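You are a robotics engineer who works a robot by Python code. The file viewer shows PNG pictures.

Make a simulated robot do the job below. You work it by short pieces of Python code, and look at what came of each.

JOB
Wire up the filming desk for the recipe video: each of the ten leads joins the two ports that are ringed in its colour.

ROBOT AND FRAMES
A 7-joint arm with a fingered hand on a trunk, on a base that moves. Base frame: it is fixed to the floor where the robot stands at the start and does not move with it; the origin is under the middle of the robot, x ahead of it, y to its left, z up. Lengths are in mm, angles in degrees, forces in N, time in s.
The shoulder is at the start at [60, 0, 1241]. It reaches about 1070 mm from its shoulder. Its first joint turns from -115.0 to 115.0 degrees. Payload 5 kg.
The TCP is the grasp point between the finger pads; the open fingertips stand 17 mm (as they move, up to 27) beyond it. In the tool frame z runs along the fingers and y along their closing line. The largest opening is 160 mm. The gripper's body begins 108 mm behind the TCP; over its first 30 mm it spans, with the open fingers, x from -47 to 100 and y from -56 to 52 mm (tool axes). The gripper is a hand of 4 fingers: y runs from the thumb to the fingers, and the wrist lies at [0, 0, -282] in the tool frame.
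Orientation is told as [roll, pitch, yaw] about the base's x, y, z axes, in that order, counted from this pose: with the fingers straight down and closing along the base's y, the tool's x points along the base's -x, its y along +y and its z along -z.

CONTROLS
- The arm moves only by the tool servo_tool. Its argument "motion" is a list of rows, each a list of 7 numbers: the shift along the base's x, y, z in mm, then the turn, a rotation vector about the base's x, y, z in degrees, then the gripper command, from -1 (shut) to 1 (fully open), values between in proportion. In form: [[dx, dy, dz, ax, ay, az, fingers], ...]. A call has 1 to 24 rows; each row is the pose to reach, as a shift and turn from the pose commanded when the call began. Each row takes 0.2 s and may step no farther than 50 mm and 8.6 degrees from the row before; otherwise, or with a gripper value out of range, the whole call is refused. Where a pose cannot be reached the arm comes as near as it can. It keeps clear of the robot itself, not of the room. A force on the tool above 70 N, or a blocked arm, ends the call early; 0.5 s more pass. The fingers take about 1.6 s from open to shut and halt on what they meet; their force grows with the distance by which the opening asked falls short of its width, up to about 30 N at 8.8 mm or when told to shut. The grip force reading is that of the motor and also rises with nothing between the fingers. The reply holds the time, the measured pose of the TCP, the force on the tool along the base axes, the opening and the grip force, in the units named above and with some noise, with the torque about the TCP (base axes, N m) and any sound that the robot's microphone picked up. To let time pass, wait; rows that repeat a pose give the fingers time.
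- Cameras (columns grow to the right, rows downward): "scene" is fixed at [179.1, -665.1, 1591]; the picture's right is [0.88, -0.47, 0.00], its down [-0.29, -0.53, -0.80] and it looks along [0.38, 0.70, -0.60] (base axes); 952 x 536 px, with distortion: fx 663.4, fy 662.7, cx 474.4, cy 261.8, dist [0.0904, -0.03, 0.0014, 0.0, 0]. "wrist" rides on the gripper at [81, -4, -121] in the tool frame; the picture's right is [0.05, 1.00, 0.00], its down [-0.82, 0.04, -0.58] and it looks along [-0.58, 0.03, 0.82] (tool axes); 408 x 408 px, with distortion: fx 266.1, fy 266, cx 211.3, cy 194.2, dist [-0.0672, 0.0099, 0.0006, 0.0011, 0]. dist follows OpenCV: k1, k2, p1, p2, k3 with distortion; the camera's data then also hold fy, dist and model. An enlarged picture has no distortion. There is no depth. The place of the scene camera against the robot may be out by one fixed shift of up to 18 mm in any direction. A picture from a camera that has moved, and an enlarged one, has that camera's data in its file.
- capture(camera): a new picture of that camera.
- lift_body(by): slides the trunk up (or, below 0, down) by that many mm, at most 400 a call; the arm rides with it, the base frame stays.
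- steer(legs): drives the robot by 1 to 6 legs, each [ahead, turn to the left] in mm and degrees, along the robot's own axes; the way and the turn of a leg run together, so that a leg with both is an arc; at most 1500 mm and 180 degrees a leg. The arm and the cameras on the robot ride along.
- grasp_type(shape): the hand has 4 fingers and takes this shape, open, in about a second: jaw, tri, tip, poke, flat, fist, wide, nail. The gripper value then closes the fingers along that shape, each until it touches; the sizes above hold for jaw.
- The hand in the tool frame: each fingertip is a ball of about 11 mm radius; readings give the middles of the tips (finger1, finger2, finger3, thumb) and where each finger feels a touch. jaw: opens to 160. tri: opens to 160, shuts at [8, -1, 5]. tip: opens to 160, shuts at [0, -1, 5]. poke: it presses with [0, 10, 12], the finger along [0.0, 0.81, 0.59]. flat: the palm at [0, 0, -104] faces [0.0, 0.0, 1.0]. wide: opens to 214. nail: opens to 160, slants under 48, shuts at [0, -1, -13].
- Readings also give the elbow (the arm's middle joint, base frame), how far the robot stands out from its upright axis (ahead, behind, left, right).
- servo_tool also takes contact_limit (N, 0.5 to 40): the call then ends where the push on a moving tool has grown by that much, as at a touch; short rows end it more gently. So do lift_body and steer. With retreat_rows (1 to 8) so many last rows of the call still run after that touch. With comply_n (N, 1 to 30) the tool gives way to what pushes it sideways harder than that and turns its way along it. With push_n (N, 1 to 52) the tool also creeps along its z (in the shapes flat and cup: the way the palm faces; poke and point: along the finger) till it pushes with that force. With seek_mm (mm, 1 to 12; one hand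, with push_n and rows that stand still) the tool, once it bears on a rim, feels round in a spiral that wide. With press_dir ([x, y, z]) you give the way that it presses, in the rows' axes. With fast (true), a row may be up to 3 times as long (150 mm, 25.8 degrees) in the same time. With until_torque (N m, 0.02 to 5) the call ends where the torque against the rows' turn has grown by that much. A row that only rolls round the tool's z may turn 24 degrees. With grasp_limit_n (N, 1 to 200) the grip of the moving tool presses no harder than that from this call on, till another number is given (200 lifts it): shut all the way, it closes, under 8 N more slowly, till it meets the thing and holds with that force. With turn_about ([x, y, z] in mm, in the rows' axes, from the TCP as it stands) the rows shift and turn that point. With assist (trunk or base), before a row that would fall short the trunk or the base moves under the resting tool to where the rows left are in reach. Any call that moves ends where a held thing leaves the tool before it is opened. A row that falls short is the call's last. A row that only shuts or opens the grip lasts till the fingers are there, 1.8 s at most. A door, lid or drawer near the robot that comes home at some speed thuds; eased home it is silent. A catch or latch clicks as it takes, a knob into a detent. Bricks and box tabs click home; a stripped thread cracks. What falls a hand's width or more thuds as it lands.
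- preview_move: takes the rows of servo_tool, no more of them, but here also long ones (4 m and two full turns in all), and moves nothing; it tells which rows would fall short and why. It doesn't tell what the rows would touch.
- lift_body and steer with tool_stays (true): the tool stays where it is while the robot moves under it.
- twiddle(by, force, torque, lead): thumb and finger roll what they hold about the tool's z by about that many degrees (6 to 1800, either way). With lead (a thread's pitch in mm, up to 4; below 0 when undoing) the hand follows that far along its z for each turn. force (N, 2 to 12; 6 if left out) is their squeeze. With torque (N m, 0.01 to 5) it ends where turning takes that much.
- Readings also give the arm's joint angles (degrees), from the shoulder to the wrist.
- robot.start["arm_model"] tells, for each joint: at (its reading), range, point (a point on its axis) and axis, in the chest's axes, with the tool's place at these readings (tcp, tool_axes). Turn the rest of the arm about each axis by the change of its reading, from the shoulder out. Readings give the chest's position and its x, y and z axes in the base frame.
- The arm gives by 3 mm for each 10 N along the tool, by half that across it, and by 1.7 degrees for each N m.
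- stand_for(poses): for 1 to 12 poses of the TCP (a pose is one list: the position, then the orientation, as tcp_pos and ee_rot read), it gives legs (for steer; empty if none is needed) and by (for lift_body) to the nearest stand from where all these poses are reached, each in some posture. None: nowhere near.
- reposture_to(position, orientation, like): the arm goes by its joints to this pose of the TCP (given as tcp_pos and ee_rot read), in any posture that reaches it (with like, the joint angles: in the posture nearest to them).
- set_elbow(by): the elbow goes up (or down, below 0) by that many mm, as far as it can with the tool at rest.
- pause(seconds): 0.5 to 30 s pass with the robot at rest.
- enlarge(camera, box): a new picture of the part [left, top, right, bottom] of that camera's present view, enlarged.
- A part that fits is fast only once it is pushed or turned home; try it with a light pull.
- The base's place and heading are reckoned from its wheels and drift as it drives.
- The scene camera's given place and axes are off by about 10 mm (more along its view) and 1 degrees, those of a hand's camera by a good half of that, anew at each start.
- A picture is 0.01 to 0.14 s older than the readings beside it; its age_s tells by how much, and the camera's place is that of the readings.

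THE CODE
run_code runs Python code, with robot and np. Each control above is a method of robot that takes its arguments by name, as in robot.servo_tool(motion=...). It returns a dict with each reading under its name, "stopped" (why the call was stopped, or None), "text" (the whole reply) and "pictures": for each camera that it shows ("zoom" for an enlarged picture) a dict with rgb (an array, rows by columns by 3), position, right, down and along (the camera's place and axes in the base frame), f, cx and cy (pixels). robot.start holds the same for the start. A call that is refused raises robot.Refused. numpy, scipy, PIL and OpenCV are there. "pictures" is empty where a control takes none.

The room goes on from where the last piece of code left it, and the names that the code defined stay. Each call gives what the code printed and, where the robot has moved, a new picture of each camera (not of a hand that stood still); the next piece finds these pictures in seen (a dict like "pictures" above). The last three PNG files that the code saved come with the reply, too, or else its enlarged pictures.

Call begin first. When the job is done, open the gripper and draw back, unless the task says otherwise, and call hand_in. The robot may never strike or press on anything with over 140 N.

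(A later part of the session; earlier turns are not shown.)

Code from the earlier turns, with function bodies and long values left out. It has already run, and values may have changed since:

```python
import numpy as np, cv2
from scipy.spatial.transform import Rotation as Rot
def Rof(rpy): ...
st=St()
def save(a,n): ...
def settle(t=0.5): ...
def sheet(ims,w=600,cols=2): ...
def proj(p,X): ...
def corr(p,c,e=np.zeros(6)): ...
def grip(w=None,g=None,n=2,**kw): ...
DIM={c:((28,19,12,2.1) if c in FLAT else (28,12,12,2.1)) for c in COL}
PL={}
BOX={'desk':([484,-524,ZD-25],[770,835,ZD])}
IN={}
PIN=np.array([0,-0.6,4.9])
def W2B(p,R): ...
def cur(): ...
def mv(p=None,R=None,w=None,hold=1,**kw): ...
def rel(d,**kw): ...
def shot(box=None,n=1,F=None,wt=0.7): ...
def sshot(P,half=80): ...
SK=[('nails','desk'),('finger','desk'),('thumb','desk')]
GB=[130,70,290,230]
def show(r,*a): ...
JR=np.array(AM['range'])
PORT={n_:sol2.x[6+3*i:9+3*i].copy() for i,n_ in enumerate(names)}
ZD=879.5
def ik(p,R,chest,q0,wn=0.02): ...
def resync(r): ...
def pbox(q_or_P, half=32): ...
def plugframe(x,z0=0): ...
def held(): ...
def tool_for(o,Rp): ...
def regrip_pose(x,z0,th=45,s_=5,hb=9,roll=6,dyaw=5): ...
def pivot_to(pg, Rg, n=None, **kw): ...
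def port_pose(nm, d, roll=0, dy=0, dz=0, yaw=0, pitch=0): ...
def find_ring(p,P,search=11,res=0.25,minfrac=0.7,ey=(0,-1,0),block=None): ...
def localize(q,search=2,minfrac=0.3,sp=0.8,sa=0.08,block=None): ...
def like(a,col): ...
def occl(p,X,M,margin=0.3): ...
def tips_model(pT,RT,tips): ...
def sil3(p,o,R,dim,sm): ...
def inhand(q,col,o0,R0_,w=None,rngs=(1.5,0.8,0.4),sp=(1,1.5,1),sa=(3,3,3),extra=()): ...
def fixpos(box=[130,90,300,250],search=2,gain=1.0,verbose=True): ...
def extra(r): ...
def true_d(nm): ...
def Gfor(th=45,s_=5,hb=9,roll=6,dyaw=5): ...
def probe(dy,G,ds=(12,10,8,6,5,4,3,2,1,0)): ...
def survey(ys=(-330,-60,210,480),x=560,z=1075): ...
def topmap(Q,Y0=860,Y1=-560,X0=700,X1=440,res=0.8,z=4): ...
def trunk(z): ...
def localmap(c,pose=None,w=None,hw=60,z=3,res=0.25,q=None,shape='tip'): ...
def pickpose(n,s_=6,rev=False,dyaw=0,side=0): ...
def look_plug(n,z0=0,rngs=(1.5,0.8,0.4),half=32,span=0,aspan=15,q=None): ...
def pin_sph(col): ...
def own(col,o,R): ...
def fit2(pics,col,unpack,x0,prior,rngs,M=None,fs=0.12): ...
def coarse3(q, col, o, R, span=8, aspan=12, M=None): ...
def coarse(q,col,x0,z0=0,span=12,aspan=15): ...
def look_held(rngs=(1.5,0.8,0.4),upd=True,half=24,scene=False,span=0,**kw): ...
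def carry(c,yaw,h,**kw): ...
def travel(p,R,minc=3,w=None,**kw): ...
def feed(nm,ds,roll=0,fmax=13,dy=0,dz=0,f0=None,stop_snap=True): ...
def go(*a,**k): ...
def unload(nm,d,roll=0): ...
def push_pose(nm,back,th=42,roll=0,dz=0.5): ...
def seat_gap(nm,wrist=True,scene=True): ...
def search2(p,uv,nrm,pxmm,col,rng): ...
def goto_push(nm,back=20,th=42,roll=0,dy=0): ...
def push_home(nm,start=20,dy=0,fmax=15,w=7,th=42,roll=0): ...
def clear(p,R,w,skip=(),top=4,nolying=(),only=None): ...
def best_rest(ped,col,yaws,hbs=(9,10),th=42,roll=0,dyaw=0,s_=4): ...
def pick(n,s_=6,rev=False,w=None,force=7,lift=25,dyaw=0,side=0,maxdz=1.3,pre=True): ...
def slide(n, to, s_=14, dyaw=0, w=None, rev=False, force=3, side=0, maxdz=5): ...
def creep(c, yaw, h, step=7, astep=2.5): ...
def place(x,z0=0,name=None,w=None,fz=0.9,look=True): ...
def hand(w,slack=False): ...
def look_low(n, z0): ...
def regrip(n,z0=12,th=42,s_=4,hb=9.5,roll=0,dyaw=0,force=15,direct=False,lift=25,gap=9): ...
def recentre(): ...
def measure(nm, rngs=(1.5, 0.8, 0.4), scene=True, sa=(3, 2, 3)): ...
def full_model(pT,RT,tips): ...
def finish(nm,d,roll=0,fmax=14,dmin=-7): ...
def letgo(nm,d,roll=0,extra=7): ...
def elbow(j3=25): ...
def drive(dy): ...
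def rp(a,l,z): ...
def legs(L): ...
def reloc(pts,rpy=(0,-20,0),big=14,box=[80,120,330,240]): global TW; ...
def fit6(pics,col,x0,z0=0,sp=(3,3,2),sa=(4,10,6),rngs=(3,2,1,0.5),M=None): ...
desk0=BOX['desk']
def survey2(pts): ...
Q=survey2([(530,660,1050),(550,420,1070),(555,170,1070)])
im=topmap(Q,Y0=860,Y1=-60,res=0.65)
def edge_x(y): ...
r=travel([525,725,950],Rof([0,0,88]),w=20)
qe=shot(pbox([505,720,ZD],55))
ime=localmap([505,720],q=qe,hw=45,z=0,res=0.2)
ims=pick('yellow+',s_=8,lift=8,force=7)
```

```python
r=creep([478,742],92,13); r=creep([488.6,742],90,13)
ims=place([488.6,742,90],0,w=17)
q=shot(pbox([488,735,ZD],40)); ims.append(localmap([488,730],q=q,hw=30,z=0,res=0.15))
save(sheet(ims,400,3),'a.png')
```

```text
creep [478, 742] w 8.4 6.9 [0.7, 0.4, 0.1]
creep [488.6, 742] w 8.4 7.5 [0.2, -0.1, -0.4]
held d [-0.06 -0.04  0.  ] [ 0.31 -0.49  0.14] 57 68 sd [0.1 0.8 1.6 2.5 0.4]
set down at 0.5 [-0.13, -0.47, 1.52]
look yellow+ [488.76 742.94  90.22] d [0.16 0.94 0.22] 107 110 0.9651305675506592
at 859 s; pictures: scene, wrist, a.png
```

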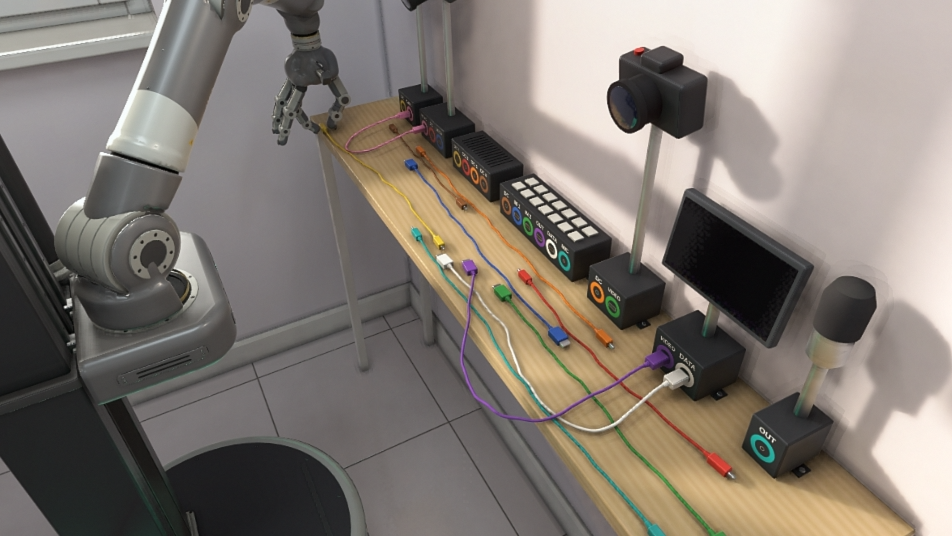

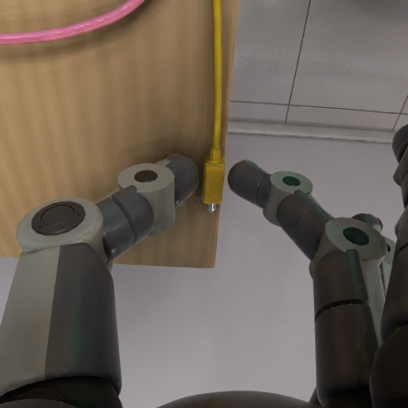

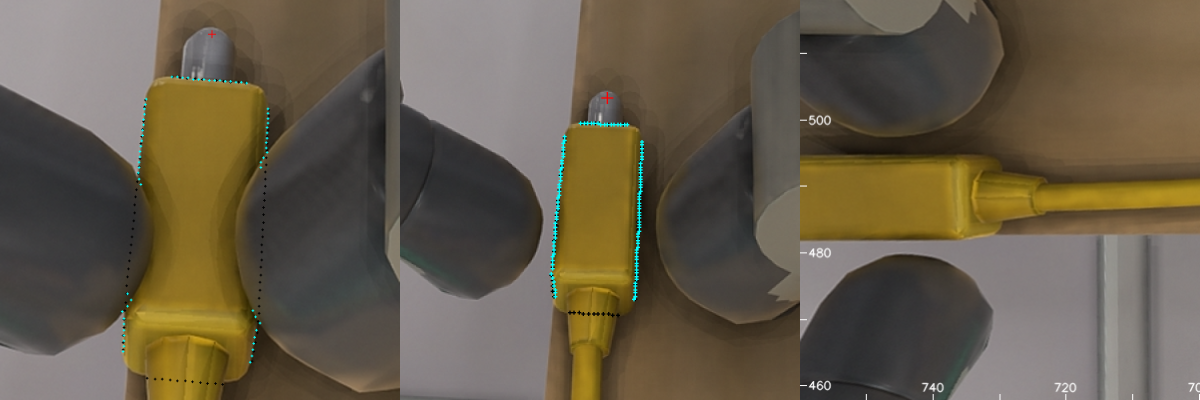

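```python
BOX['desk']=([483,-524,854.5],[770,835,879.5])
kw=dict(th=46,s_=4,hb=11.1,roll=-15,dyaw=0)
pg,Rg=regrip_pose(PL['yellow+'],0,**kw); print([clear(pg,Rg,ww,only='desk',top=2) for ww in (8,18)])
def ikw(p,R,cz=None):
    ch=np.array(st.last['chest position']); 
    if cz: ch[2]=cz
    q_,e_=ik(*W2B(p,R),ch,np.array(st.last['joint angles'])); return q_.round(0),round(e_,2)
for cz in (900,970,1040): print(cz,ikw(pg,Rg,cz))
```

```text
[[(0.7, 'nails', 'desk'), (1.3, 'finger', 'desk')], [(1.8, 'nails', 'desk'), (4.7, 'thumb', 'desk')]]
900 (array([  14.,   24.,   62.,  110.,   13.,   24., -169.]), np.float64(0.18))
970 (array([  11.,   32.,   59.,  113.,   13.,   14., -169.]), np.float64(0.45))
1040 (array([   8.,   40.,   56.,  115.,   11.,    6., -169.]), np.float64(0.62))
at 859 s; pictures: none, as the robot has not moved
```

```python
print(JR.T, st.last['joint angles'], st.last['chest position'])
def preview_path(pg,Rg,n=10):
    p0,R0_=cur(); a=p0+R0_@PIN; b=pg+Rg@PIN; rv=Rot.from_matrix(Rg@R0_.T).as_rotvec(degrees=True); rows=[]
    for i in range(1,n+1):
        R=Rot.from_rotvec(rv*i/n,degrees=True).as_matrix()@R0_; pb,Rb=W2B(a+(b-a)*i/n-R@PIN,R)
        rows.append([float(v) for v in list(pb-st.p)+list(Rot.from_matrix(Rb@st.R.T).as_rotvec(degrees=True))+[st.g]])
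    return robot.preview_move(motion=rows)['text'].split('\n')[0]
print(preview_path(pg+[0,0,4],Rg))
for dy_ in (0,-10,-20):
    pg2,Rg2=regrip_pose(PL['yellow+'],0,**{**kw,'dyaw':dy_}); print(dy_,[ikw(pg2,Rg2,cz) for cz in (900,1040,1150)])
```

```text
[[-112.  -18. -147.    2. -164. -164. -172.]
 [ 112.  155.  147.  147.  164.  164.  172.]] [-34.7, 42.2, 24.0, 74.2, -39.8, 78.9, -141.8] [10.5, 233.2, 1037.0]
every row is in reach
0 [(array([  14.,   24.,   62.,  110.,   13.,   24., -169.]), np.float64(0.18)), (array([   8.,   40.,   56.,  115.,   11.,    6., -169.]), np.float64(0.62)), (array([   4.,   54.,   50.,  114.,    0.,   -6., -162.]), np.float64(1.04))]
-10 [(array([  -1.,   15.,   45.,  113.,   30.,   19., -169.]), np.float64(0.42)), (array([   0.,   33.,   49.,  119.,   -1.,   -4., -139.]), np.float64(0.93)), (array([  -4.,   47.,   42.,  118.,    4.,  -16., -145.]), np.float64(1.3))]
-20 [(array([ 21.,  34.,  84., 116., -84.,  30., -64.]), np.float64(0.02)), (array([ -19.,   25.,   29.,  121.,    2.,   -9., -121.]), np.float64(1.2)), (array([ -23.,   39.,   25.,  120.,    6.,  -24., -123.]), np.float64(1.54))]
at 859 s; pictures: scene, wrist
```

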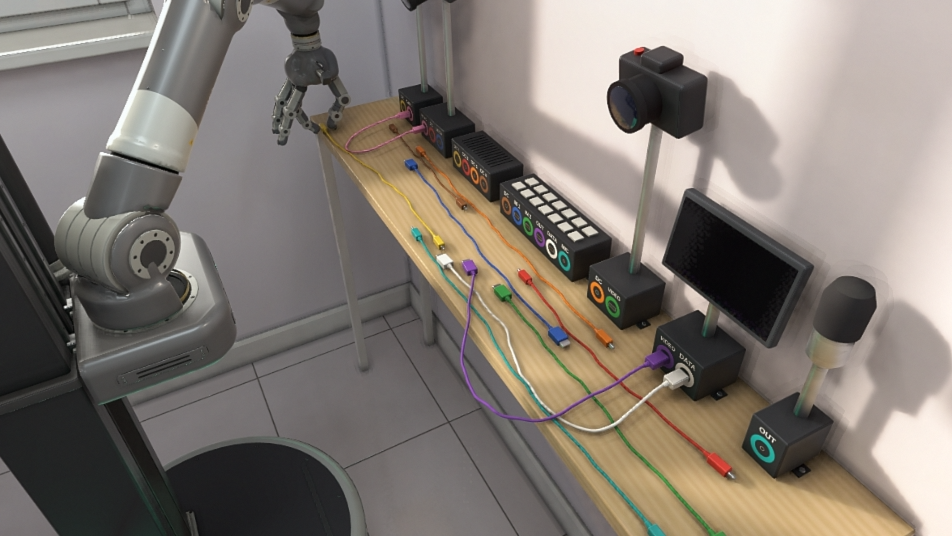

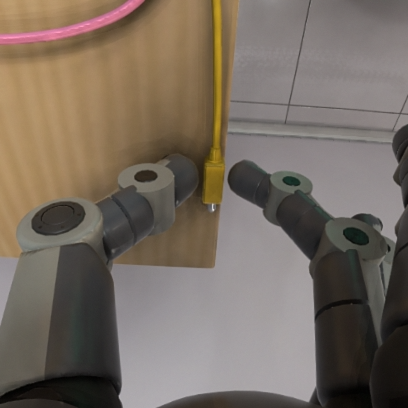

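```python
r=grip(20); st.w=20; r=rel([0,0,20],step=6)
r=pivot_to(pg+[0,0,22],Rg); print(r['joint angles'])
ims=regrip('yellow+',0,force=14,direct=True,gap=7,lift=20,**kw)
print(st.last['grip_width'],st.last['finger_force'],st.last.get('touch'),st.last['joint angles'])
BOX['desk']=desk0
save(sheet(ims+[shot(GB)['rgb']],400,3),'a.png')
```

```text
[11.3, 38.7, 60.0, 115.6, -5.9, 6.7, -151.5]
[(21.2, 'cam', 'desk'), (57.1, 'idleRs', 'desk'), (63.0, 'idleR', 'desk')]
low yellow+ [ 0.09 -1.06 -0.31 -2.66  0.19 -0.01] 37 70
at plug [-0.05, -0.18, 0.12] None [8.4, 39.1, 56.5, 117.0, -4.6, 1.7, -148.8]
low yellow+ [ 0.24  0.51 -0.83 -0.76  0.06 -0.02] 36 64
shut w 6.1 gf 14.3 F [0.48, 0.26, 2.55] tips [0.0, 14.1, 5.8] [-0.3, -15.5, 3.8] [29.9, 95.0, 3.8] touch [None, [0.4, 7.4, 6.6], None, [0.0, -6.8, 6.5]] 
held d [ 0.04 -0.35  0.17] [0.05 0.02 0.05] 6 28 sd [0.4 0.4 2.9 3.  3. ]
7.1 6.7 [None, [-0.4, 6.6, 7.7], None, [-0.8, -4.8, 4.5]] [9.9, 37.1, 58.5, 116.6, -4.9, 4.3, -148.4]
at 872 s; pictures: scene, wrist, a.png
```

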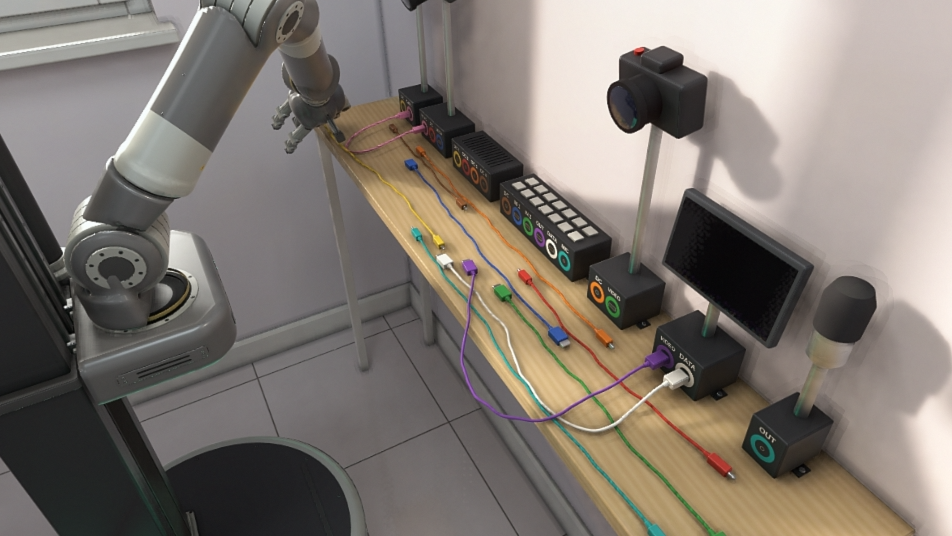

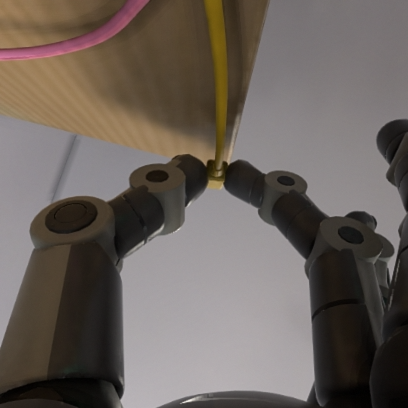

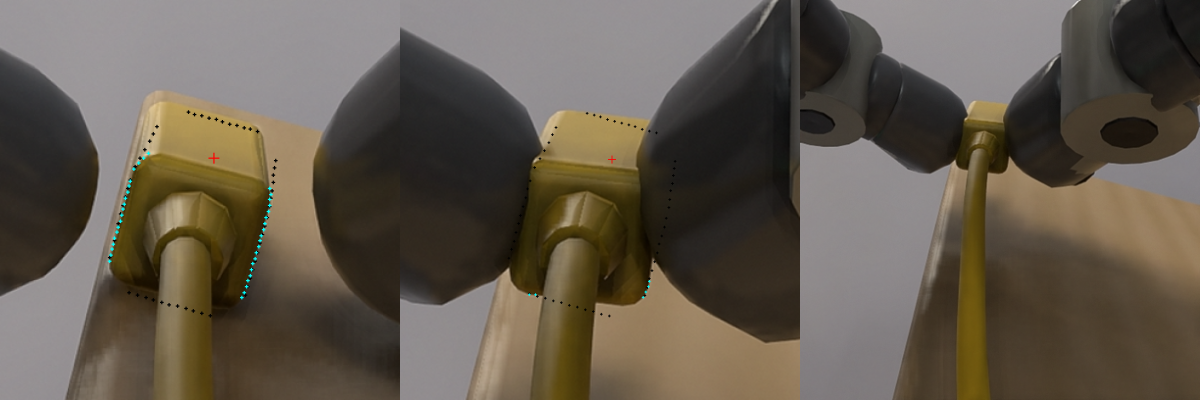

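```python
r=grip(g=-1,n=3,grasp_limit_n=14); r=settle(0.6); show(r)
def G_nom(th,s_=4,hb=9.5,roll=0,dyaw=0):
    pg,Rg=regrip_pose(np.array([0,0,0.]),0,th,s_,hb,roll,dyaw); o,Rp=plugframe([0,0,0]); return Rg.T@(o-pg),Rg.T@Rp
st.G=G_nom(46,4,10,-3); recentre()
r=rel([25,-5,10],step=8)
i_=look_held(rngs=(2.5,1.5,0.8,0.4),sa=(6,3,4))
r=carry([545,735],40,52,guard=False,step=12,astep=3); print(r['joint angles'])
trunk(960)
r=carry([590,712],5,54,guard=False,step=12,astep=3); print(r['joint angles'],r['grip_width'],r['finger_force'])
i2=look_held(rngs=(2,1,0.5),scene=True)
save(sheet(i_['im']+i2['im'],400,3),'a.png')
```

```text
w 7.1 gf 5.8 F [0.32, -0.34, -0.14] tips [0.0, 14.4, 6.2] [-0.3, -16.2, 4.4] [29.8, 93.5, 4.6] touch [None, [0.0, 6.8, 6.7], None, [-0.2, -4.8, 3.4]] 
recentre 0.5
held d [-0.    1.66  0.05] [-0.74  0.03 -0.66] 4 33 sd [0.4 1.  3.3 3.  4. ]
[-63.4, 21.3, -17.7, 114.8, 39.4, -1.3, -119.7]
[-106.3, 51.4, -79.8, 97.2, 26.8, 38.2, -78.4] 6.5 6.4
held d [-1.05 -1.35 -0.89] [ 0.27  0.65 -1.95] 51 74 sd [0.2 0.3 1.7 0.7 0.8]
at 884 s; pictures: scene, wrist, a.png
```

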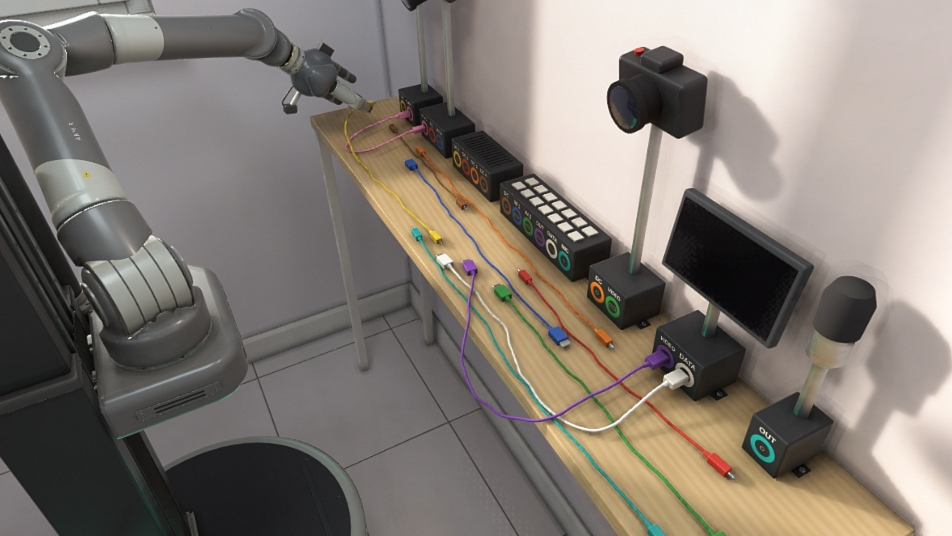

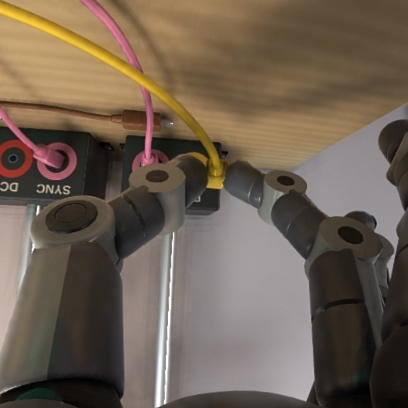

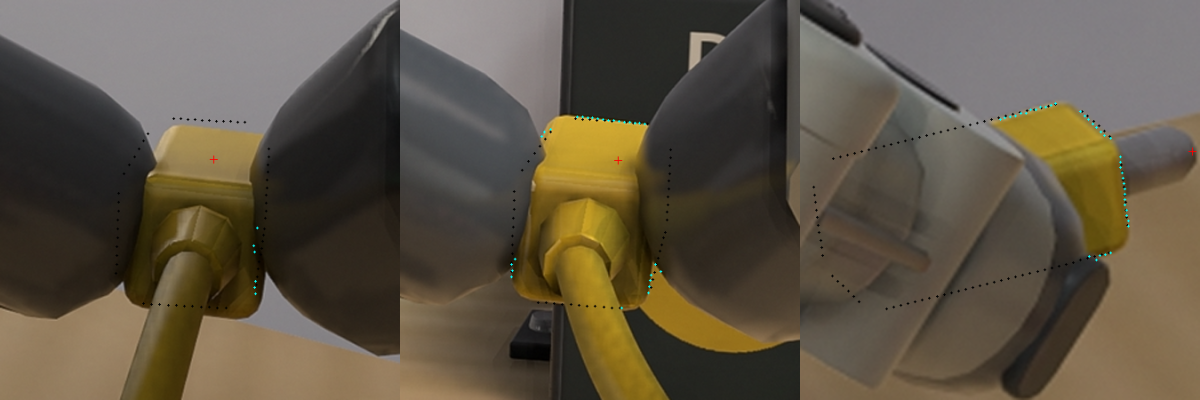

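```python
print(st.last['elbow'])
p,R=cur()
r=robot.set_elbow(by=150); print(r['stopped'],r['joint angles'],r['elbow'],r['grip_width']); resync(r); r=mv(p,R,hold=2)
nm='L_yellow'
r=travel(*tool_for(*port_pose(nm,28,0,dz=22)),step=10,guard=False); print(r['joint angles'])
ims=measure(nm,rngs=(2,1,0.5))
print(clear(*tool_for(*port_pose(nm,0,0)),8,top=4))
save(sheet(ims,400,3),'a.png')
```

```text
[20.1, 539.6, 1199.8]
None [-79.4, 26.0, -31.6, 97.1, -47.1, 38.6, -23.9] [128.2, 426.4, 1291.9] 6.5
[-74.9, 30.0, -31.0, 92.0, -45.6, 39.3, -26.5]
fix [-0.66 -0.19 -0.45] [-0.13 -0.16  0.22] [('L_yellow', np.float64(0.42)), ('L_pink', np.float64(0.48))]
scene [-0.11 -0.79 -0.04] 2
measure [ 0.91 -0.24 -0.57  2.7  -0.89  2.76] [(27, 32), (39, 45)] 58 sd [0.1 0.2 0.4 1.5 1.  0.8]
[(-1.2, 'idleRs', 'desk'), (1.4, 'thumb', 'plug_L_pink'), (5.2, 'thumb', 'boot_L_pink'), (8.6, 'nails', 'L')]
at 889 s; pictures: scene, wrist, a.png
```

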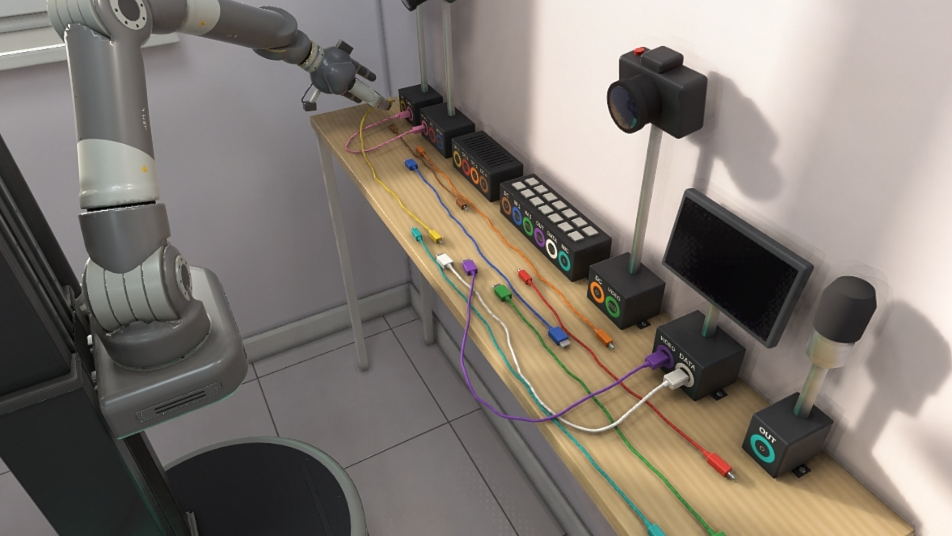

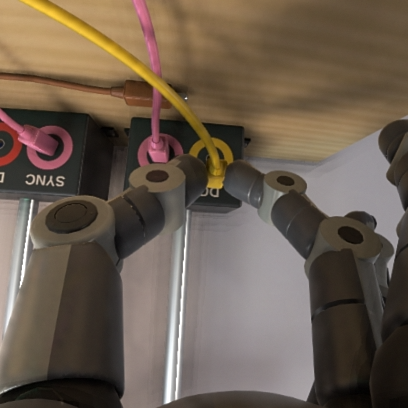

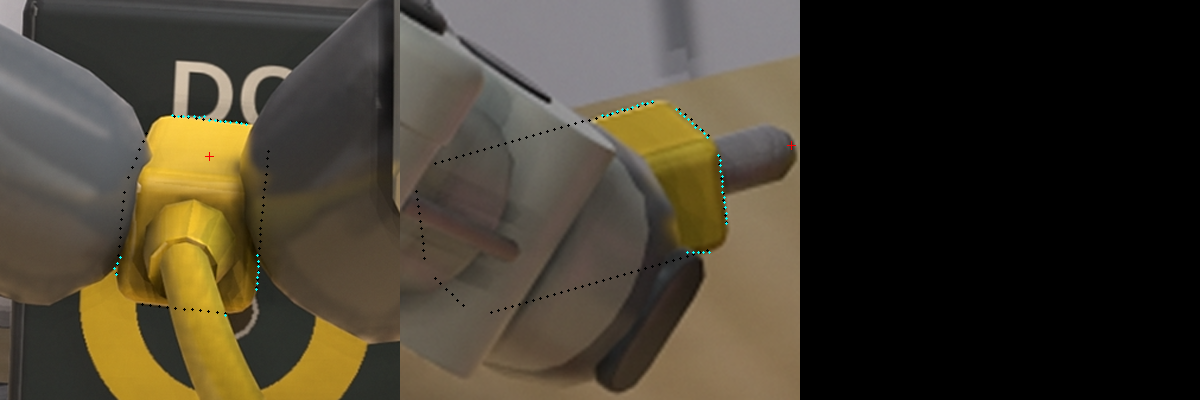

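```python
def bestroll(nm,rolls,d=0,w=8):
    out=[]
    for ro in rolls:
        c=clear(*tool_for(*port_pose(nm,d,ro)),w,top=2); out.append((c[0][0],ro,c))
    for o_ in out: print(o_[1],o_[2])
    return max(out)[1]
ro=bestroll(nm,(0,1,2,3,4,6))
r=travel(*tool_for(*port_pose(nm,20,ro,dz=6)),step=8,guard=False,minc=0.5)
r=travel(*tool_for(*port_pose(nm,15,ro)),step=5,guard=False,minc=0)
ims=measure(nm)
r=mv(*tool_for(*port_pose(nm,13,ro)),hold=2)
d=feed(nm,[11,9.5,8,6.5,5,4,3],ro,fmax=4.5)
ims.append(sshot(PORT[nm],25)['rgb'])
save(sheet(ims,400,3),'a.png')
```

```text
0 [(-1.2, 'idleRs', 'desk'), (1.4, 'thumb', 'plug_L_pink')]
1 [(0.7, 'idleRs', 'desk'), (1.1, 'thumb', 'plug_L_pink')]
2 [(0.7, 'thumb', 'plug_L_pink'), (2.5, 'idleRs', 'desk')]
3 [(0.3, 'thumb', 'plug_L_pink'), (3.9, 'thumb', 'boot_L_pink')]
4 [(-0.1, 'thumb', 'plug_L_pink'), (3.4, 'thumb', 'boot_L_pink')]
6 [(-0.8, 'thumb', 'plug_L_pink'), (2.5, 'thumb', 'boot_L_pink')]
no rings
scene [-0.17 -0.47 -0.15] 3
measure [-0.06  0.22 -0.06 -0.76  0.07  0.99] [(28, 30), (39, 46)] 61 sd [0.1 0.2 0.4 1.6 1.2 0.8]
11 [ 0.3 -0.2 -0.1] w 6.7 gf 6.1 idle False False [95.6, 5.4]
9.5 [ 0.2  0.1 -0.4] w 6.7 gf 6.3 idle False False [95.6, 5.4]
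8 [-0.6  0.4 -0.2] w 6.8 gf 6.6 idle False False [95.6, 5.4]
6.5 [-1.6  0.3  0.2] w 6.8 gf 6.2 idle False False [95.6, 5.4]
5 [-2.9  0.1  0. ] w 6.5 gf 13.6 idle False False [95.6, 5.4]
4 [-4.6  0.2  0.4] w 6.4 gf 14.5 idle False False [95.6, 5.4]
at 898 s; pictures: scene, wrist, a.png
```

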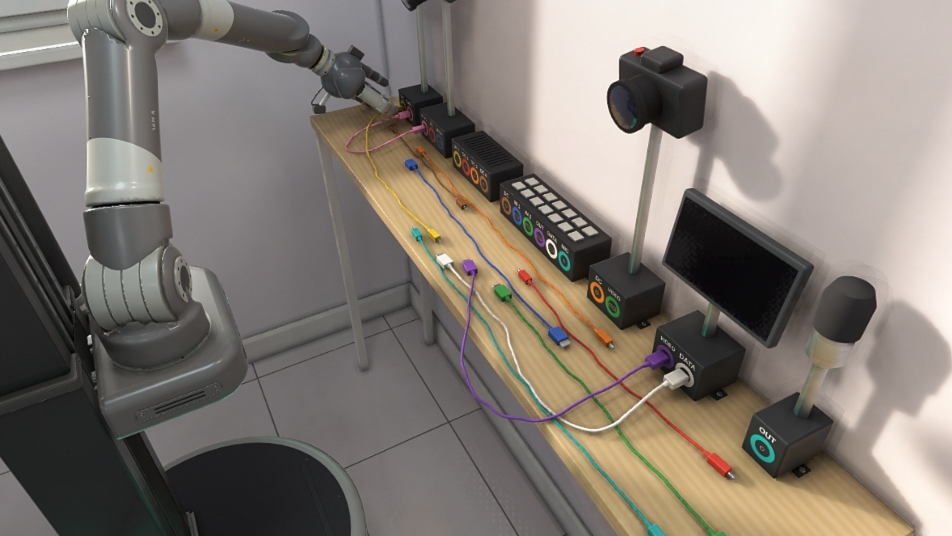

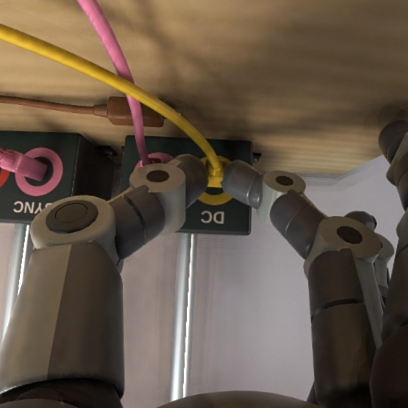

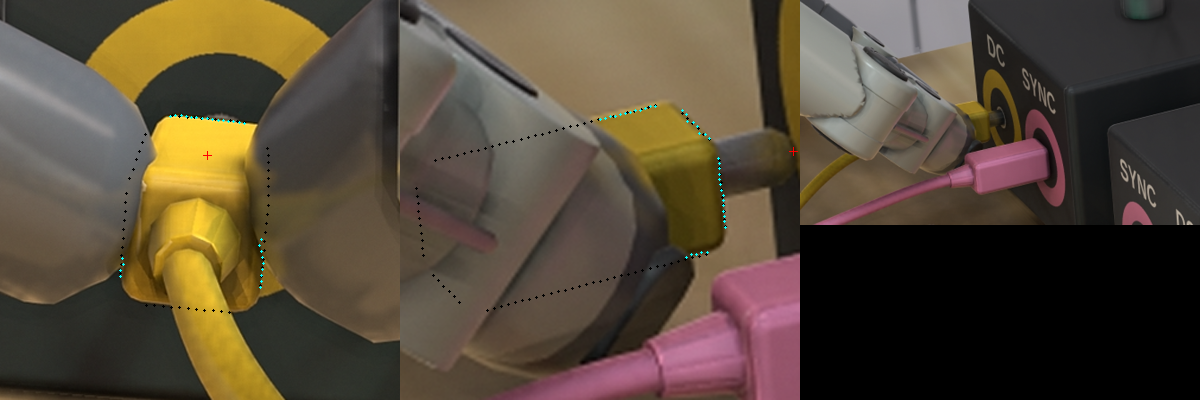

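```python
z=sshot(PORT[nm]+[-5,0,0],10)
x,ims=seat_gap(nm)
z2,e_,ns=localize(sshot(PORT[nm],40),search=2,minfrac=0.3); 
zz=corr(z,np.zeros(6),e_); im=zz['rgb'].copy(); 
for P in (PORT[nm],PORT[nm]+[-9.5,0,0]): cv2.drawMarker(im,tuple(int(a) for a in proj(zz,P)),(255,0,0),0,14,1)
save(sheet([im]+ims,500,3),'a.png')
```

```text
gap L_yellow [ 3.57  0.44  0.09  1.49 -0.26 -1.77] 45 82
at 898 s; pictures: a.png
```

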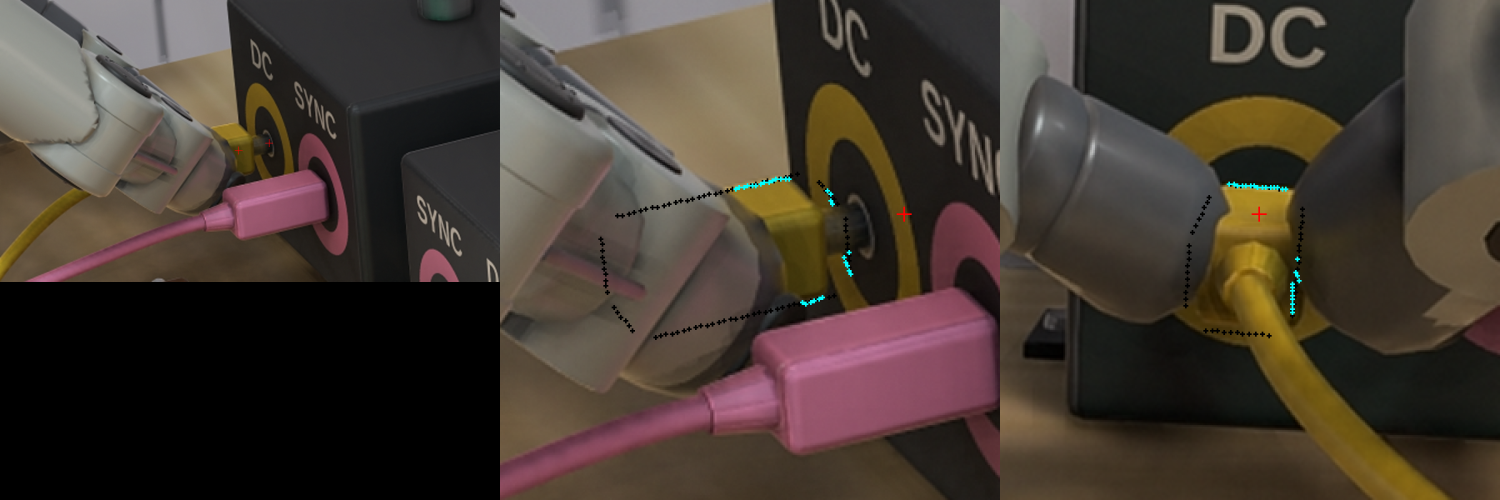

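```python
d=finish(nm,4,ro,fmax=13.5,dmin=-8)
z=sshot(PORT[nm],15); print(st.last.get('touch'))
save(sheet([z['rgb'],shot(GB)['rgb']],600,2),'a.png')
```

```text
HEARD snap
finish 3:-6/-0/0 2:-6/-0/1 1:-6/-1/1 0:-8/-1/1 -1:-8/-0/1 -2:-10/-0/1 -3:-11/-0/1 -4:-10/-1/1 -5:-10/-0/1 -6:-11/-1/1 -7:-11/-1/0 -8:-14/-1/1 w 7.2 14.3 snap
[None, [0.4, 6.4, 5.3], None, [-0.7, -5.5, 3.7]]
at 908 s; pictures: scene, wrist, a.png
```

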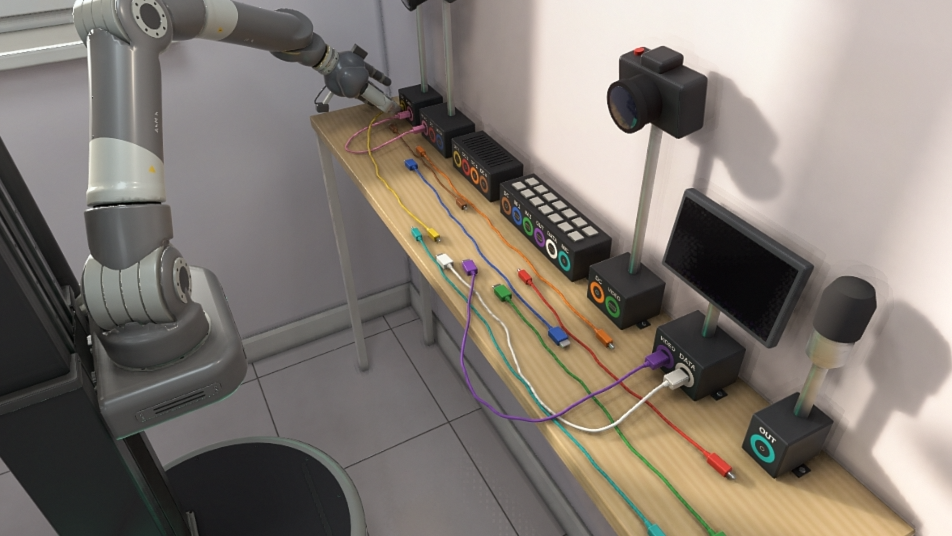

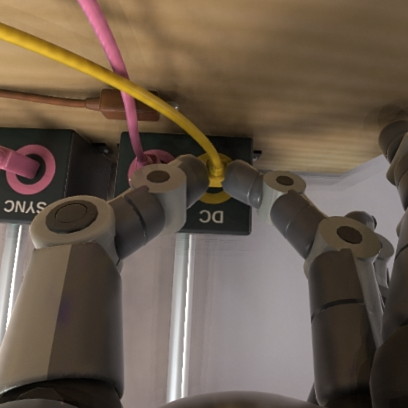

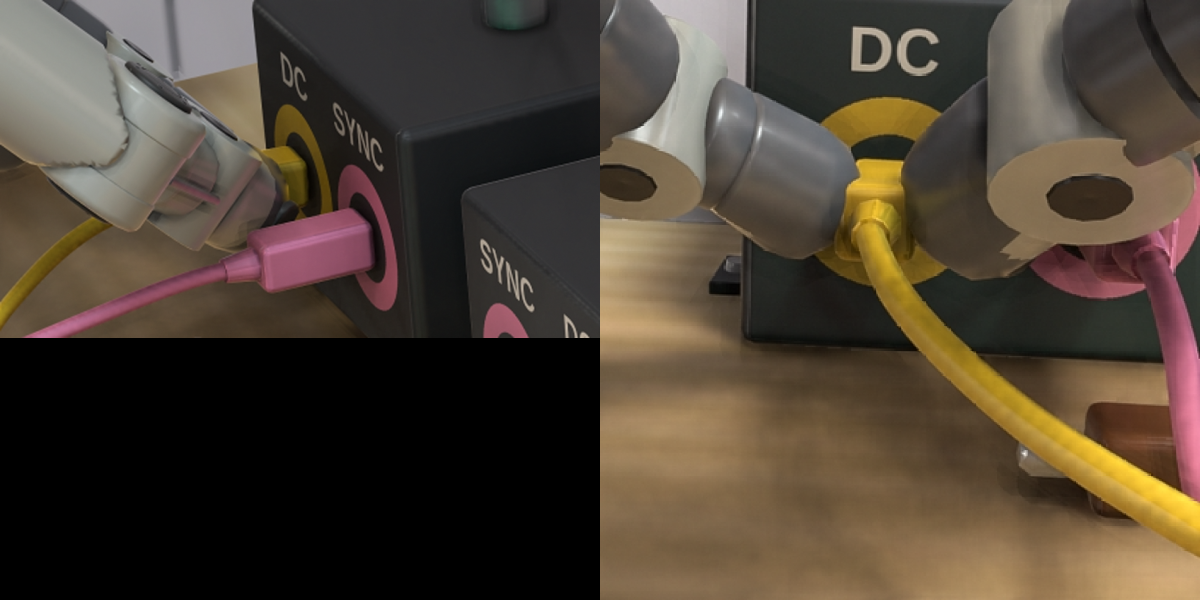

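```python
def letgo2(nm,d,roll=0,extra=4,side=1.5,up=1.5):
    d=unload(nm,d,roll); w=DIM[nm[2:]][1]+extra
    r=grip(w-4); r=rel([0,side,0],w=w,hold=3); st.slack=False; print('open',r['mean force'],r.get('touch'),r['grip_width'])
    r=rel([-6,0,up+3],step=3); r=rel([-10,0,8],step=4); IN[nm]=1; st.roll[nm]=roll
letgo2(nm,d,ro); r=rel([-15,0,20],step=8,w=40)
x,ims=seat_gap(nm); x,ims2=seat_gap('L_pink'); save(sheet(ims+ims2,330,4),'a.png')
```

```text
unloaded at -1.1 [-1.17, 1.74, -0.02]
open [-0.49, 2.77, 1.01] [None, None, None, [2.8, -36.0, 2.4]] 16.3
gap L_yellow [ 0.35 -0.26  0.3  -2.16  1.3  -0.93] 183 195
gap L_pink [ 0.23 -0.11  0.06  3.92 -0.48  0.66] 197 203
at 918 s; pictures: scene, wrist, a.png
```

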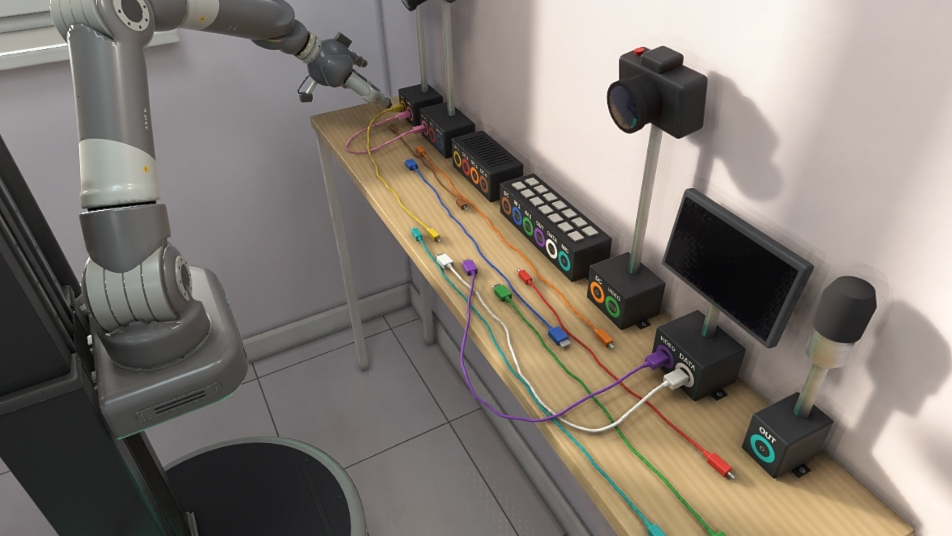

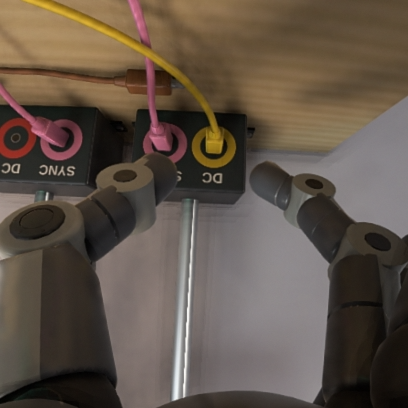

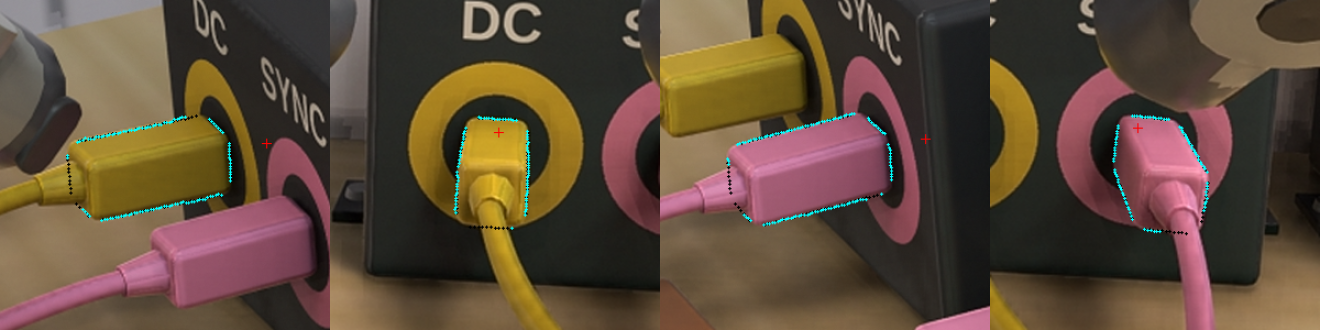

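```python
r=travel([560,690,1010],Rof([0,-30,0]),w=40,guard=False); r=travel([500,500,1060],Rof([0,-10,0]),w=40,guard=False); print(r['joint angles'])
trunk(1040)
r=travel([515,260,990],Rof([0,0,-45]),w=40); r=travel([520,225,950],Rof([0,0,-90]),w=40); print(r['joint angles'])
q=shot(pbox([520,225,ZD],75),n=2)
PL['yellow-']=np.array([527,222,-90.])
save(localmap([520,225],q=q,hw=70,z=6,res=0.25),'a.png')
```

```text
[-54.5, 5.3, -22.4, 91.4, -29.7, 89.5, -82.9]
[-40.1, 13.5, -47.1, 113.6, -6.9, 67.7, -30.5]
at 929 s; pictures: scene, wrist, a.png
```

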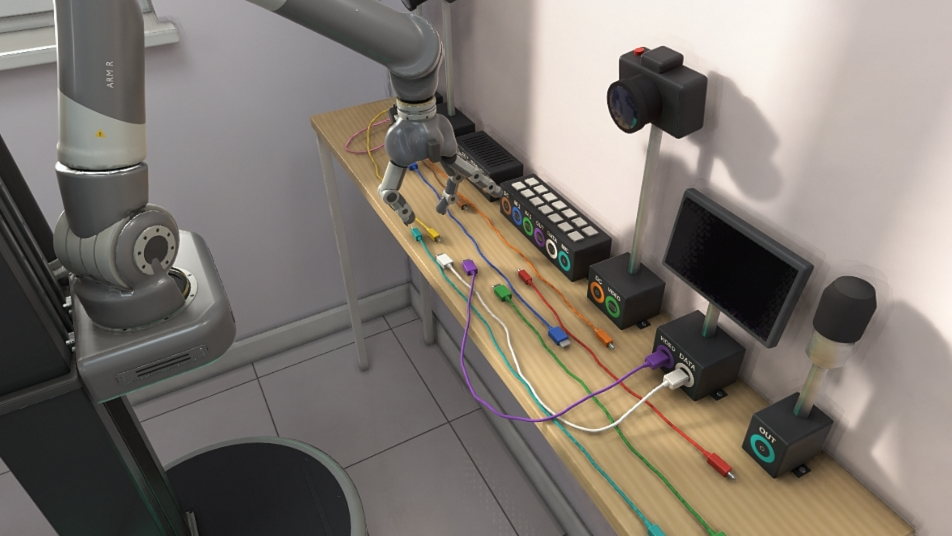

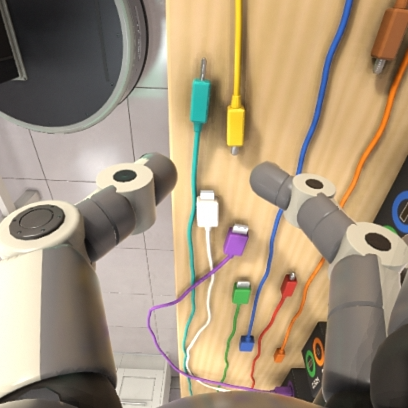

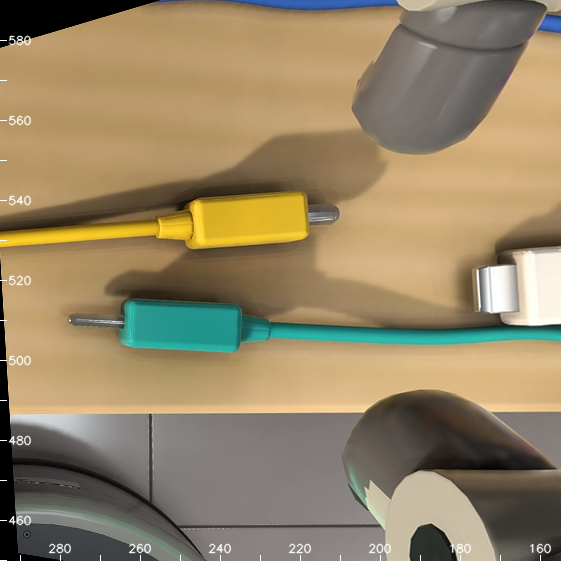

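```python
PL['yellow-']=np.array([535,233,-87.]); PL['teal+']=np.array([509,250,90.])
for n in ('yellow-','teal+','white+'): PL[n],_=look_plug(n,span=6,q=q)
ims=[]
for (s_,dy_,side,w) in ((19,0,2,18),(16,22,2.5,20),(12,28,3,21)):
    pose=pickpose('yellow-',s_,False,dy_,side); print(clear(*pose,w,SK,nolying=['yellow-'],top=3))
    ims.append(localmap([525,228],pose,(w,12),q=q,hw=40,z=3,res=0.2))
save(sheet(ims,400,3),'a.png')
```

```text
look yellow- [534.99 233.97 -85.79] d [-0.01  0.97  1.21] 114 117 0.9646932482719421
look teal+ [508.87 250.3   86.98] d [-0.13  0.3  -3.02] 104 108 0.9722628593444824
look white+ [519.07 153.55  93.79] d [-5.83 -7.24  0.87] 104 105 0.7912284135818481
[(-2.6, 'thumb', 'teal+boot'), (-0.9, 'thumb', 'teal+'), (0.6, 'nails', 'teal+boot')]
[(-1.0, 'thumb', 'teal+boot'), (0.1, 'nails', 'teal+boot'), (3.0, 'thumb', 'teal+')]
[(-1.0, 'thumb', 'teal+boot'), (0.3, 'nails', 'teal+boot'), (1.3, 'thumb', 'teal+')]
at 929 s; pictures: a.png
```

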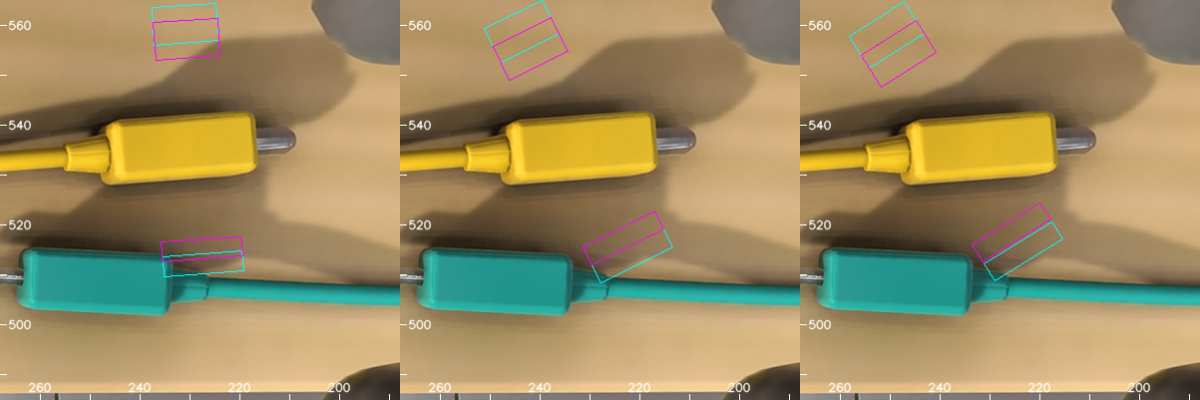

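```python
pose=pickpose('yellow-',21,False,24,3); print(clear(*pose,20,SK,nolying=['yellow-'],top=3))
ims=[slide('yellow-',[536,292,-88],s_=21,dyaw=24,side=3,w=20)]
pose=pickpose('yellow-',8); print(clear(*pose,20,SK,nolying=['yellow-'],top=3))
ims.append(localmap(PL['yellow-'],pose,(20,12),hw=50,z=3,res=0.25))
save(sheet(ims,400,3),'a.png')
```

```text
[(2.5, 'thumb', 'teal+boot'), (4.2, 'nails', 'teal+boot'), (8.2, 'thumb', 'teal+')]
[(2.5, 'thumb', 'teal+boot'), (4.2, 'nails', 'teal+boot')]
down -0.4 w 20.3 gf 0.0 F [-0.02, 0.32, 2.58] tips [0.1, 20.8, 5.7] [-0.1, -22.1, 4.3] [30.1, 125.1, -15.3] touch [None, None, None, [-1.6, -24.0, 17.6]] 
w 8.9 gf 3.3 F [-0.42, -0.39, 0.54] tips [-0.1, 14.8, 6.3] [-0.2, -16.5, 4.3] [29.7, 111.1, -3.4] touch [None, [2.2, 6.3, 6.9], None, [-1.9, -9.2, 7.8]] 
w 7.2 gf 2.9 F [0.05, -0.22, 1.29] tips [-0.1, 14.8, 6.3] [-0.2, -16.5, 4.3] [29.7, 111.1, -3.4] touch [None, [0.9, 6.1, 6.7], None, [-1.1, -8.8, 10.8]] 
look yellow- [538.8  291.83 -71.56] d [ 2.8  -0.17 16.44] 114 115 0.9466152787208557
[(0.6, 'idleF', 'P'), (3.3, 'thumb', 'teal+pin'), (4.4, 'nails', 'teal+pin')]
at 945 s; pictures: scene, wrist, a.png
```

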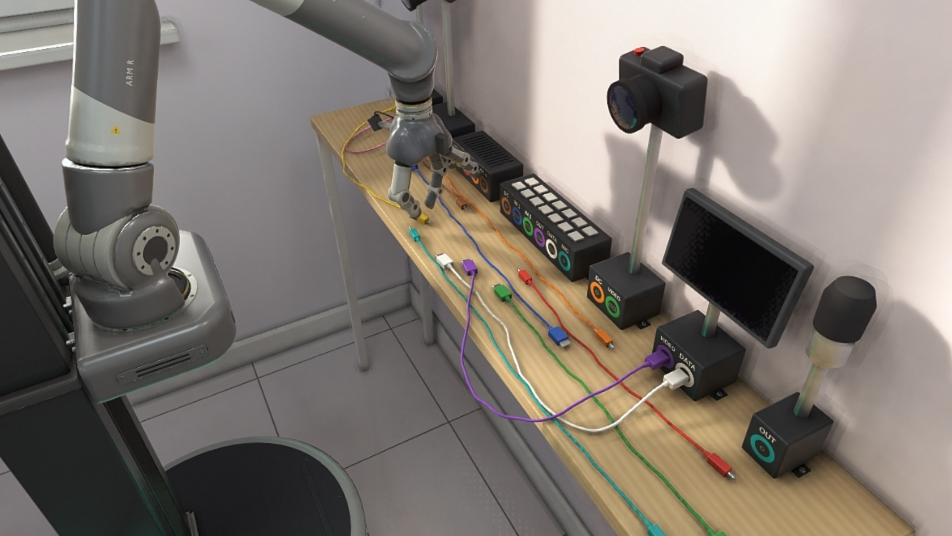

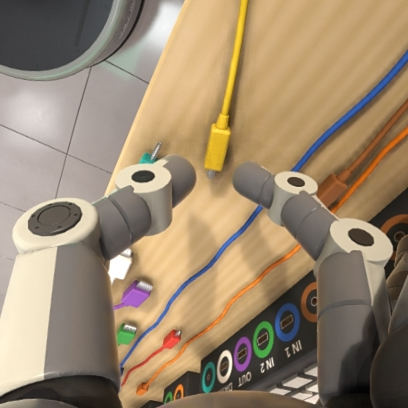

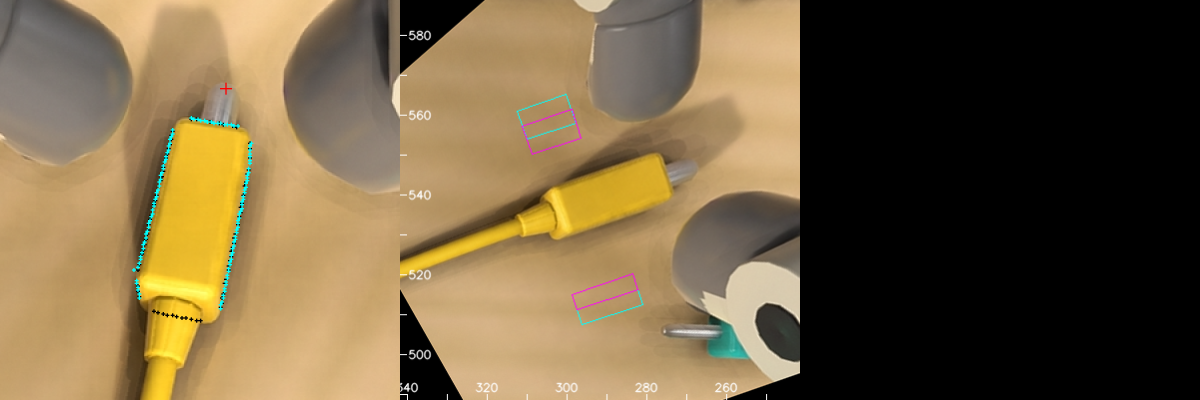

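```python
ims=pick('yellow-',s_=7,dyaw=10,lift=20,force=7)
r=creep([512,272],-78,28)
x,i2=look_plug('teal+',span=6); ims.append(i2['im'])
save(sheet(ims+[shot(GB)['rgb']],330,4),'a.png')
```

```text
[(1.6, 'thumb', 'teal+pin'), (4.0, 'nails', 'teal+pin')]
look yellow- [538.75 291.57 -71.67] d [-0.05 -0.27 -0.11] 114 114 0.9506491422653198
down -1.1 w 21.3 gf 0.0 F [0.0, -0.41, 2.35] tips [0.3, 20.5, 5.2] [0.4, -21.5, 4.2] [29.9, 125.1, -15.2] touch [None, [0.5, 19.0, 18.5], None, [0.1, -25.3, 19.1]] 
shut w 8.9 gf 6.9 F [-0.43, -0.33, 2.85] tips [0.2, 12.7, 6.1] [0.0, -16.8, 3.8] [30.6, 113.6, -4.4] touch [None, [1.9, 5.8, 5.9], None, [-1.4, -12.5, 11.4]] 
lifted w 8.0 7.2 [0.11, 0.01, -0.38]
held d [-1.48  0.44 -0.06] [ 5.28 -0.09  5.09] 49 53 sd [0.2 0.8 1.7 2.5 0.7]
creep [512, 272] w 8.0 6.8 [0.2, 0.0, 0.1]
look teal+ [505.47 251.16  87.1 ] d [-3.39  0.86  0.12] 12 30 0.27450254559516907
at 956 s; pictures: scene, wrist, a.png
```

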